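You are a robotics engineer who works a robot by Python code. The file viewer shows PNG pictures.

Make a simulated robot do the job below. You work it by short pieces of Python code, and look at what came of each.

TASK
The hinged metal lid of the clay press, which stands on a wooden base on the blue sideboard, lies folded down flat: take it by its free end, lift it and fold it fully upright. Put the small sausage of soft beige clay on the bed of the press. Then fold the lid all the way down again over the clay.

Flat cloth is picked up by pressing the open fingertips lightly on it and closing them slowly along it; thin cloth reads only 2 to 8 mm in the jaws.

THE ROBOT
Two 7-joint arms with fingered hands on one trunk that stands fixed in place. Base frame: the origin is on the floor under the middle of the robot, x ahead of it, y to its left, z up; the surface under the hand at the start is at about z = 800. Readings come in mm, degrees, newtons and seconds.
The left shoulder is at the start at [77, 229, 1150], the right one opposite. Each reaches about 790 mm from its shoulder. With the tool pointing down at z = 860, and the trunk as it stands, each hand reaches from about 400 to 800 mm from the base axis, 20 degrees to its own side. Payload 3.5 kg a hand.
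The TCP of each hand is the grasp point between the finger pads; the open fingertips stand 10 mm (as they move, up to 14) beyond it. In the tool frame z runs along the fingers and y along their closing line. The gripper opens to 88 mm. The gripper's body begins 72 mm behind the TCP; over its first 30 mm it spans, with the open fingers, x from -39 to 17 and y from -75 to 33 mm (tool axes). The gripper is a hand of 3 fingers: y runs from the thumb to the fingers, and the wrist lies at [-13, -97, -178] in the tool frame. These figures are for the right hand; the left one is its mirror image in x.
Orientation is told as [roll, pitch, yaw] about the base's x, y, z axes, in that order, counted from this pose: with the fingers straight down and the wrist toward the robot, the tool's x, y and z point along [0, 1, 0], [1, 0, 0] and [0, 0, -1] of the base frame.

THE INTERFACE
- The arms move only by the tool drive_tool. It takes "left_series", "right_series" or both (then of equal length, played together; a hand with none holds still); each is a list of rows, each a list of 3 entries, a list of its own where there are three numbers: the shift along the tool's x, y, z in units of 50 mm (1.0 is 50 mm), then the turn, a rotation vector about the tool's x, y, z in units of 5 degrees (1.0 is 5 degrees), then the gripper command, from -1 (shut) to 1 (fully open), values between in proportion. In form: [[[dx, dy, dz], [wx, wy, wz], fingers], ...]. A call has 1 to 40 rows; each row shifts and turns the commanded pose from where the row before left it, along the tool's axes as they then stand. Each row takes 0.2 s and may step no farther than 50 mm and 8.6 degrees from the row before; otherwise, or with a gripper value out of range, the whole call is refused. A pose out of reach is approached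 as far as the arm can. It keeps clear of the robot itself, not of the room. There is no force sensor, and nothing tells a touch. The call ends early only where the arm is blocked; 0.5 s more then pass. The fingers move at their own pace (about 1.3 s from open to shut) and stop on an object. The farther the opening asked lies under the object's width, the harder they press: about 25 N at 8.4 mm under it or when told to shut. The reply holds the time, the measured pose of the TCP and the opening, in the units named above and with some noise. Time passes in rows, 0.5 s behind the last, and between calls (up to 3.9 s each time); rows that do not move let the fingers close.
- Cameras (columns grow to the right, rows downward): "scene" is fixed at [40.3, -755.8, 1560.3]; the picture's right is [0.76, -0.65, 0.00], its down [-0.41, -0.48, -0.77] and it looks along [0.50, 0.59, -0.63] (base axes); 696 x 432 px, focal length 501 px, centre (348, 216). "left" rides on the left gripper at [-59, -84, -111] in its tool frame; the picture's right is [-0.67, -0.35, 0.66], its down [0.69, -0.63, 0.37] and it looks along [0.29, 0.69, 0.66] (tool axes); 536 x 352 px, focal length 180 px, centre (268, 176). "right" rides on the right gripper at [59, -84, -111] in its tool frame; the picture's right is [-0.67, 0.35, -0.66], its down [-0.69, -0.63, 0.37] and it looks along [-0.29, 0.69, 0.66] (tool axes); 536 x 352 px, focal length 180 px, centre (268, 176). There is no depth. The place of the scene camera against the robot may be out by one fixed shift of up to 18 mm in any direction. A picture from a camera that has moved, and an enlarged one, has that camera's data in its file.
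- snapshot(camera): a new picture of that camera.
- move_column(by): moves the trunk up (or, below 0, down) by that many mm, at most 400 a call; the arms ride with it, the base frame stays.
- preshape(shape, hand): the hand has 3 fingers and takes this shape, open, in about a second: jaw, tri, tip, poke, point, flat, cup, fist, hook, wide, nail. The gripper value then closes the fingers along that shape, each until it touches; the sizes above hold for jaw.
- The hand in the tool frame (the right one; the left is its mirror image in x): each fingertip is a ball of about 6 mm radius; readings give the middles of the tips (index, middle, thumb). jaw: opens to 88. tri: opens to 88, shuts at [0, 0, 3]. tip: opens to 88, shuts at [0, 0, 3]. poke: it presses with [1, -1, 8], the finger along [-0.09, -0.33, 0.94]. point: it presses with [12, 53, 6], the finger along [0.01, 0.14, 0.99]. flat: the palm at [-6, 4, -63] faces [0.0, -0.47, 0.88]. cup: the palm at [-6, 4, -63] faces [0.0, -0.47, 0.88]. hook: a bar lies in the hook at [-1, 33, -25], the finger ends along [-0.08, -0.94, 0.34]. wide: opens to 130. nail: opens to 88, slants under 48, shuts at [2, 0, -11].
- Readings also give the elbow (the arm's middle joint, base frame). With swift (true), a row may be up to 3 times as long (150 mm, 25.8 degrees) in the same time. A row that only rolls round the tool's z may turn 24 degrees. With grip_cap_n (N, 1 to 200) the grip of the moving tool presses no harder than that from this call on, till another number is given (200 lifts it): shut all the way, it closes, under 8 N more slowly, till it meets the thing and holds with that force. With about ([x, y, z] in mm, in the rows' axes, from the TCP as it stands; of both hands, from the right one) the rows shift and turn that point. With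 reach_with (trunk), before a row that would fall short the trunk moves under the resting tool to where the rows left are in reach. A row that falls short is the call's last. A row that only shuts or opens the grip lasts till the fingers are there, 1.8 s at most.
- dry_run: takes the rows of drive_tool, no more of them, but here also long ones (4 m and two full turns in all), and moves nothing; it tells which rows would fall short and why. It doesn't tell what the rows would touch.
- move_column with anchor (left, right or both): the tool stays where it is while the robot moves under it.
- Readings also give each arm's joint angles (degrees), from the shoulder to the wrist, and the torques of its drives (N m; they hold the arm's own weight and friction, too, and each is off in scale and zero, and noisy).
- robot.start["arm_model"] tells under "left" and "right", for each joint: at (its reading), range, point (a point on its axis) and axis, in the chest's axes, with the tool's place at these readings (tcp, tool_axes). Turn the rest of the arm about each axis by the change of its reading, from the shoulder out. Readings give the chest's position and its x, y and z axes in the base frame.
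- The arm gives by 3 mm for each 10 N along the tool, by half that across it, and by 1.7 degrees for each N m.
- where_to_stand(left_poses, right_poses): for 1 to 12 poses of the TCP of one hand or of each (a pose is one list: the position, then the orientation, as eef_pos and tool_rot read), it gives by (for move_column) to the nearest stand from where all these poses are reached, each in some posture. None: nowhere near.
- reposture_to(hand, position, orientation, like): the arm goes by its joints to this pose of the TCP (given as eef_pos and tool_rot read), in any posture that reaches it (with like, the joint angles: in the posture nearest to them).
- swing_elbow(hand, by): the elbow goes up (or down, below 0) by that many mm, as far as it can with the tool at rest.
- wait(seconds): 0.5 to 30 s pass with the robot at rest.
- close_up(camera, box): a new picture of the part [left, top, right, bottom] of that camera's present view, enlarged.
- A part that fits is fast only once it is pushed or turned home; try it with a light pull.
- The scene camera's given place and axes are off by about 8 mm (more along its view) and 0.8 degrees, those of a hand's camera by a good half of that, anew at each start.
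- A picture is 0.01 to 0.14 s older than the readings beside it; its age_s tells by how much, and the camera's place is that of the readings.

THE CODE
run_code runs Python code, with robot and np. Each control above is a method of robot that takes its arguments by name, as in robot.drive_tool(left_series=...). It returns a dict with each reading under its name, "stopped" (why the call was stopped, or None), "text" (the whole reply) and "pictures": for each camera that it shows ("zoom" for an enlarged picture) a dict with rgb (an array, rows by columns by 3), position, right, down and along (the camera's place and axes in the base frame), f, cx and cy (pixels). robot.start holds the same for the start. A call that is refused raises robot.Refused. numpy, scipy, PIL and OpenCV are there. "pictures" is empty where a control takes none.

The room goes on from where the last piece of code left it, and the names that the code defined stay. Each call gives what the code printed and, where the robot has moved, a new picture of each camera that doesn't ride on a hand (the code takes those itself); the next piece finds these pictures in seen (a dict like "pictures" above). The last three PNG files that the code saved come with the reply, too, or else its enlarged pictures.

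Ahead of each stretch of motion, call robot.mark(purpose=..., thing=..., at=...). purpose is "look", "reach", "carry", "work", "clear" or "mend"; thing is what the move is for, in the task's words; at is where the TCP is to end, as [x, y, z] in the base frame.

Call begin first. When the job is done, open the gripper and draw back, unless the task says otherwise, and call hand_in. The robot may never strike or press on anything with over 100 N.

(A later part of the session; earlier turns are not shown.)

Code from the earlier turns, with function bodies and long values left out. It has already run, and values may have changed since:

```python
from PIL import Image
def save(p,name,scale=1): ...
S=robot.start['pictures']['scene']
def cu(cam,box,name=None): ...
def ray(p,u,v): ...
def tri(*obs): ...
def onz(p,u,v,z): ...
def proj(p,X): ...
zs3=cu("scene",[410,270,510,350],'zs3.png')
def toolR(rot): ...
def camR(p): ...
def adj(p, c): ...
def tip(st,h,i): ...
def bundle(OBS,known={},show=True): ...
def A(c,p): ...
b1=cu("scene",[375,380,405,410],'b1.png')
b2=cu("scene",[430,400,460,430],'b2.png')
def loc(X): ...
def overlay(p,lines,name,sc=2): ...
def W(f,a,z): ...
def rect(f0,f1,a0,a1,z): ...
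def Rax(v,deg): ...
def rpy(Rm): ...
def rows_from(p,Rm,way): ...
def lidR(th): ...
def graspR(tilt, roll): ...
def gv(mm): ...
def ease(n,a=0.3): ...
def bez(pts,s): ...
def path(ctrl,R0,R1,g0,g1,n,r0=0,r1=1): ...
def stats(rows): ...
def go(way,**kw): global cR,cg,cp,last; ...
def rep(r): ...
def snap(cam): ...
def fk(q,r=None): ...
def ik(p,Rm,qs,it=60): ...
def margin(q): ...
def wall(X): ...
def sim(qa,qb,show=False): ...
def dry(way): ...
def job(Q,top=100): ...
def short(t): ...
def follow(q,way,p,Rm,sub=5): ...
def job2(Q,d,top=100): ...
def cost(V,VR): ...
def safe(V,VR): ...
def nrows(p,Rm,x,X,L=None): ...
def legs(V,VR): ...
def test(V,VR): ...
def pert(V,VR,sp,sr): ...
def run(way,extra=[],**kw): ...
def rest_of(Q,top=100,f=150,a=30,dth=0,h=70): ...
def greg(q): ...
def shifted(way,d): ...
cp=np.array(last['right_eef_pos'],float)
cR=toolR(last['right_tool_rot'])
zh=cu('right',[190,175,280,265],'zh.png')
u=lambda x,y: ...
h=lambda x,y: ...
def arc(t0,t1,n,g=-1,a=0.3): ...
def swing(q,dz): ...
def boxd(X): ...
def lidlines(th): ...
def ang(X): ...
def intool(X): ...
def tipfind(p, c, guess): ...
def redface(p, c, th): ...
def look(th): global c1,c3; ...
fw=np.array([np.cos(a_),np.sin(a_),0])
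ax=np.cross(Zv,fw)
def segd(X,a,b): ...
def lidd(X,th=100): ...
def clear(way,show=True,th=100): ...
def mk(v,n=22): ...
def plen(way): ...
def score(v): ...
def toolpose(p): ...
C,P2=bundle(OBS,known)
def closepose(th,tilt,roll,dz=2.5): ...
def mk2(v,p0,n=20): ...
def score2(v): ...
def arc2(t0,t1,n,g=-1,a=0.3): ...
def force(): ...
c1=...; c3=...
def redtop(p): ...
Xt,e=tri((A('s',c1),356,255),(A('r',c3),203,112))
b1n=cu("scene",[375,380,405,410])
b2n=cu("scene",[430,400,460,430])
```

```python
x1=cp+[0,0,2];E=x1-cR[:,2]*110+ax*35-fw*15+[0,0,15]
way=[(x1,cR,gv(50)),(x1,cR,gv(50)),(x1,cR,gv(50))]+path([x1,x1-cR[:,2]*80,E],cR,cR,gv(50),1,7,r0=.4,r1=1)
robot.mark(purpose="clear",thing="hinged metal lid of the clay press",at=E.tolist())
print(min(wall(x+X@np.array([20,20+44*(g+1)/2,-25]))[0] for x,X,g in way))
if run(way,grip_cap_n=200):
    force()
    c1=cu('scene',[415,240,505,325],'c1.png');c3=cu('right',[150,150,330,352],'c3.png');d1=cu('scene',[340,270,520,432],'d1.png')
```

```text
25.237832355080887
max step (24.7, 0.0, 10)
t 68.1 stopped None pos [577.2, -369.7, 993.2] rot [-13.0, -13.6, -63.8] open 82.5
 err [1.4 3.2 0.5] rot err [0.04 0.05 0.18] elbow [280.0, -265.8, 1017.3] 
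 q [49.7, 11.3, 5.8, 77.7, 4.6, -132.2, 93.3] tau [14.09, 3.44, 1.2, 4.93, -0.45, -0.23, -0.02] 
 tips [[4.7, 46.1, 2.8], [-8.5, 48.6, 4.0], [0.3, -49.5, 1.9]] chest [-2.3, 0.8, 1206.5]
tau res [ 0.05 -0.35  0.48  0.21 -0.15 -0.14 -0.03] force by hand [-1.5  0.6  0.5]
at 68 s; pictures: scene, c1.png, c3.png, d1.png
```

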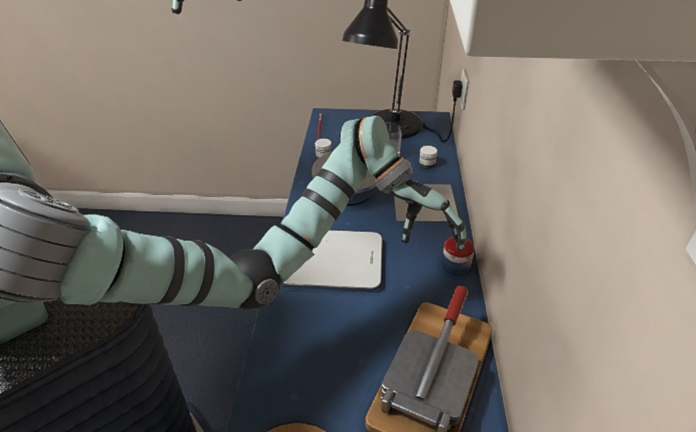

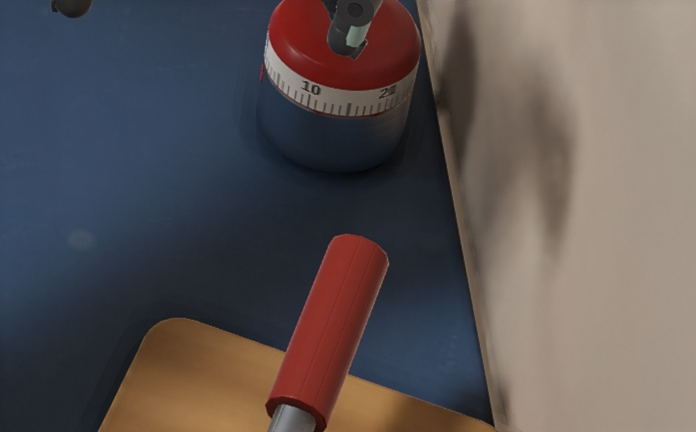

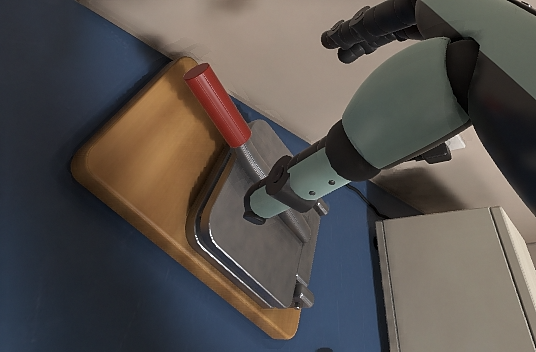

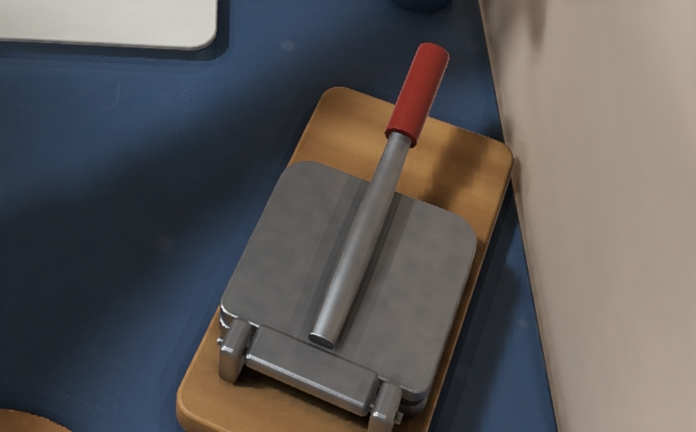

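```python
c4=cu('right',[190,240,260,330],'c4.png')
print('box corner now',proj(A('r',c3),P2['box']).round(0),'seen (376,223)')
Xt,e=tri((A('s',c1),359,252),(A('r',c3),197,72));print('tip',Xt,e,ang(Xt))
Sn=snap('scene');Ln=snap('left')
Image.fromarray(np.hstack([S['rgb'][:,240:520],Sn['rgb'][:,240:520]])).resize((1120,864),Image.LANCZOS).save('cmp.png');save(Ln,'l.png',2)
```

```text
box corner now [376. 219.] seen (376,223)
tip [ 615.8 -420.4  885.1] [1.1, 1.1] (0.7, 243.3, 3.2)
at 68 s; pictures: c4.png, cmp.png, l.png
```

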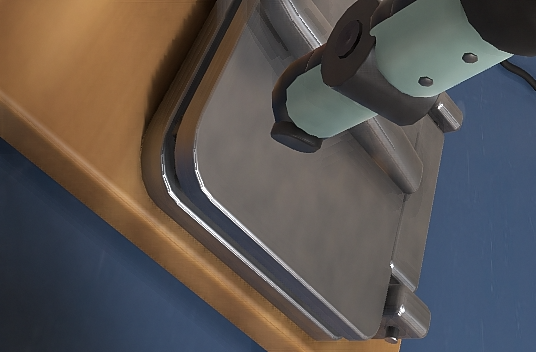

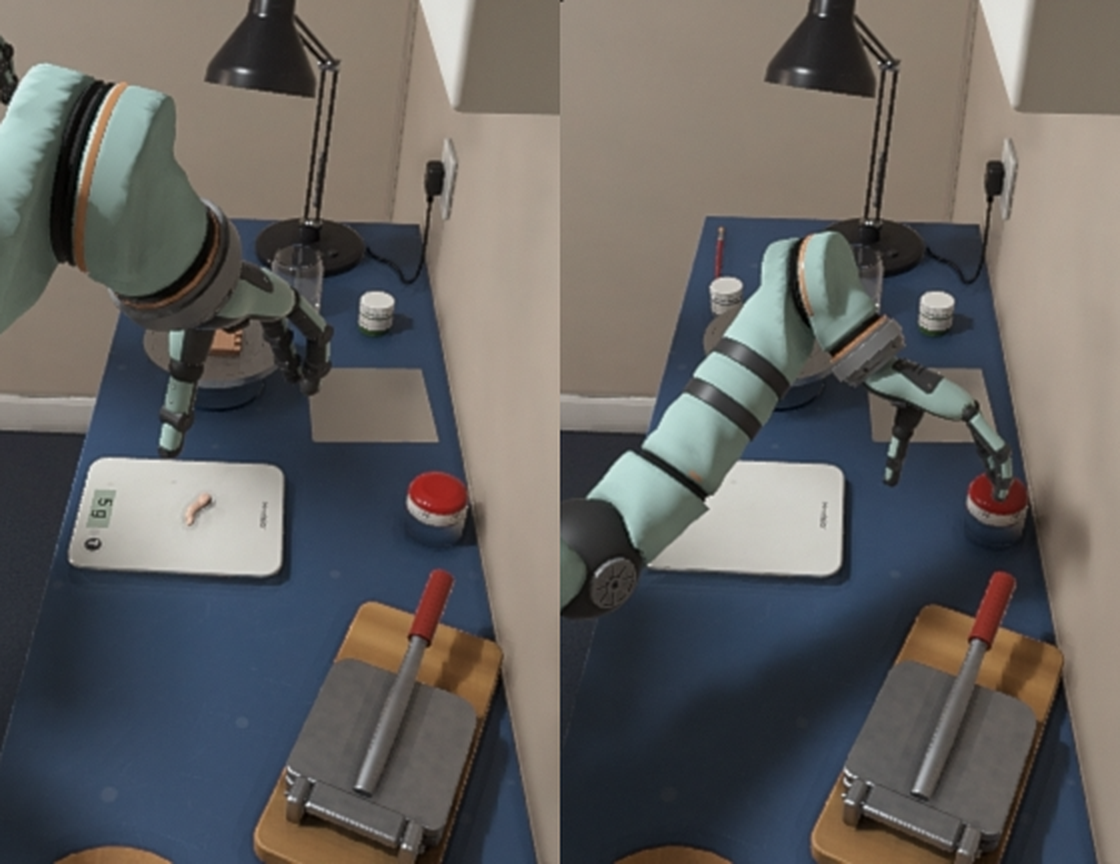

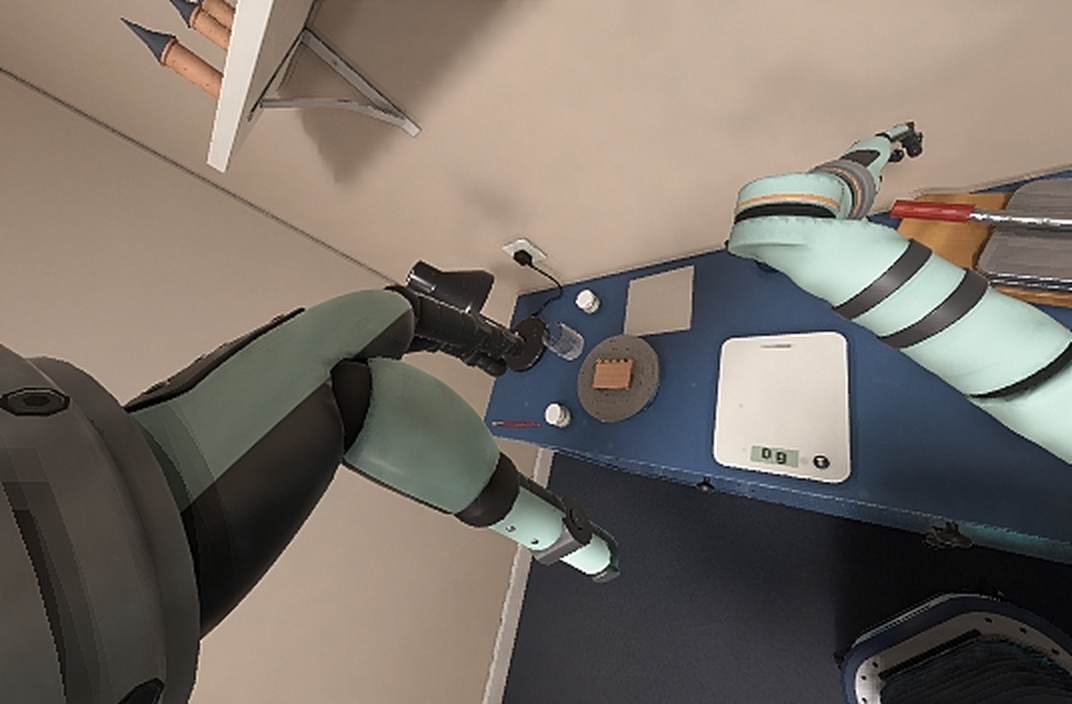

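Request:
hand_in()

```text
Handed in.
```

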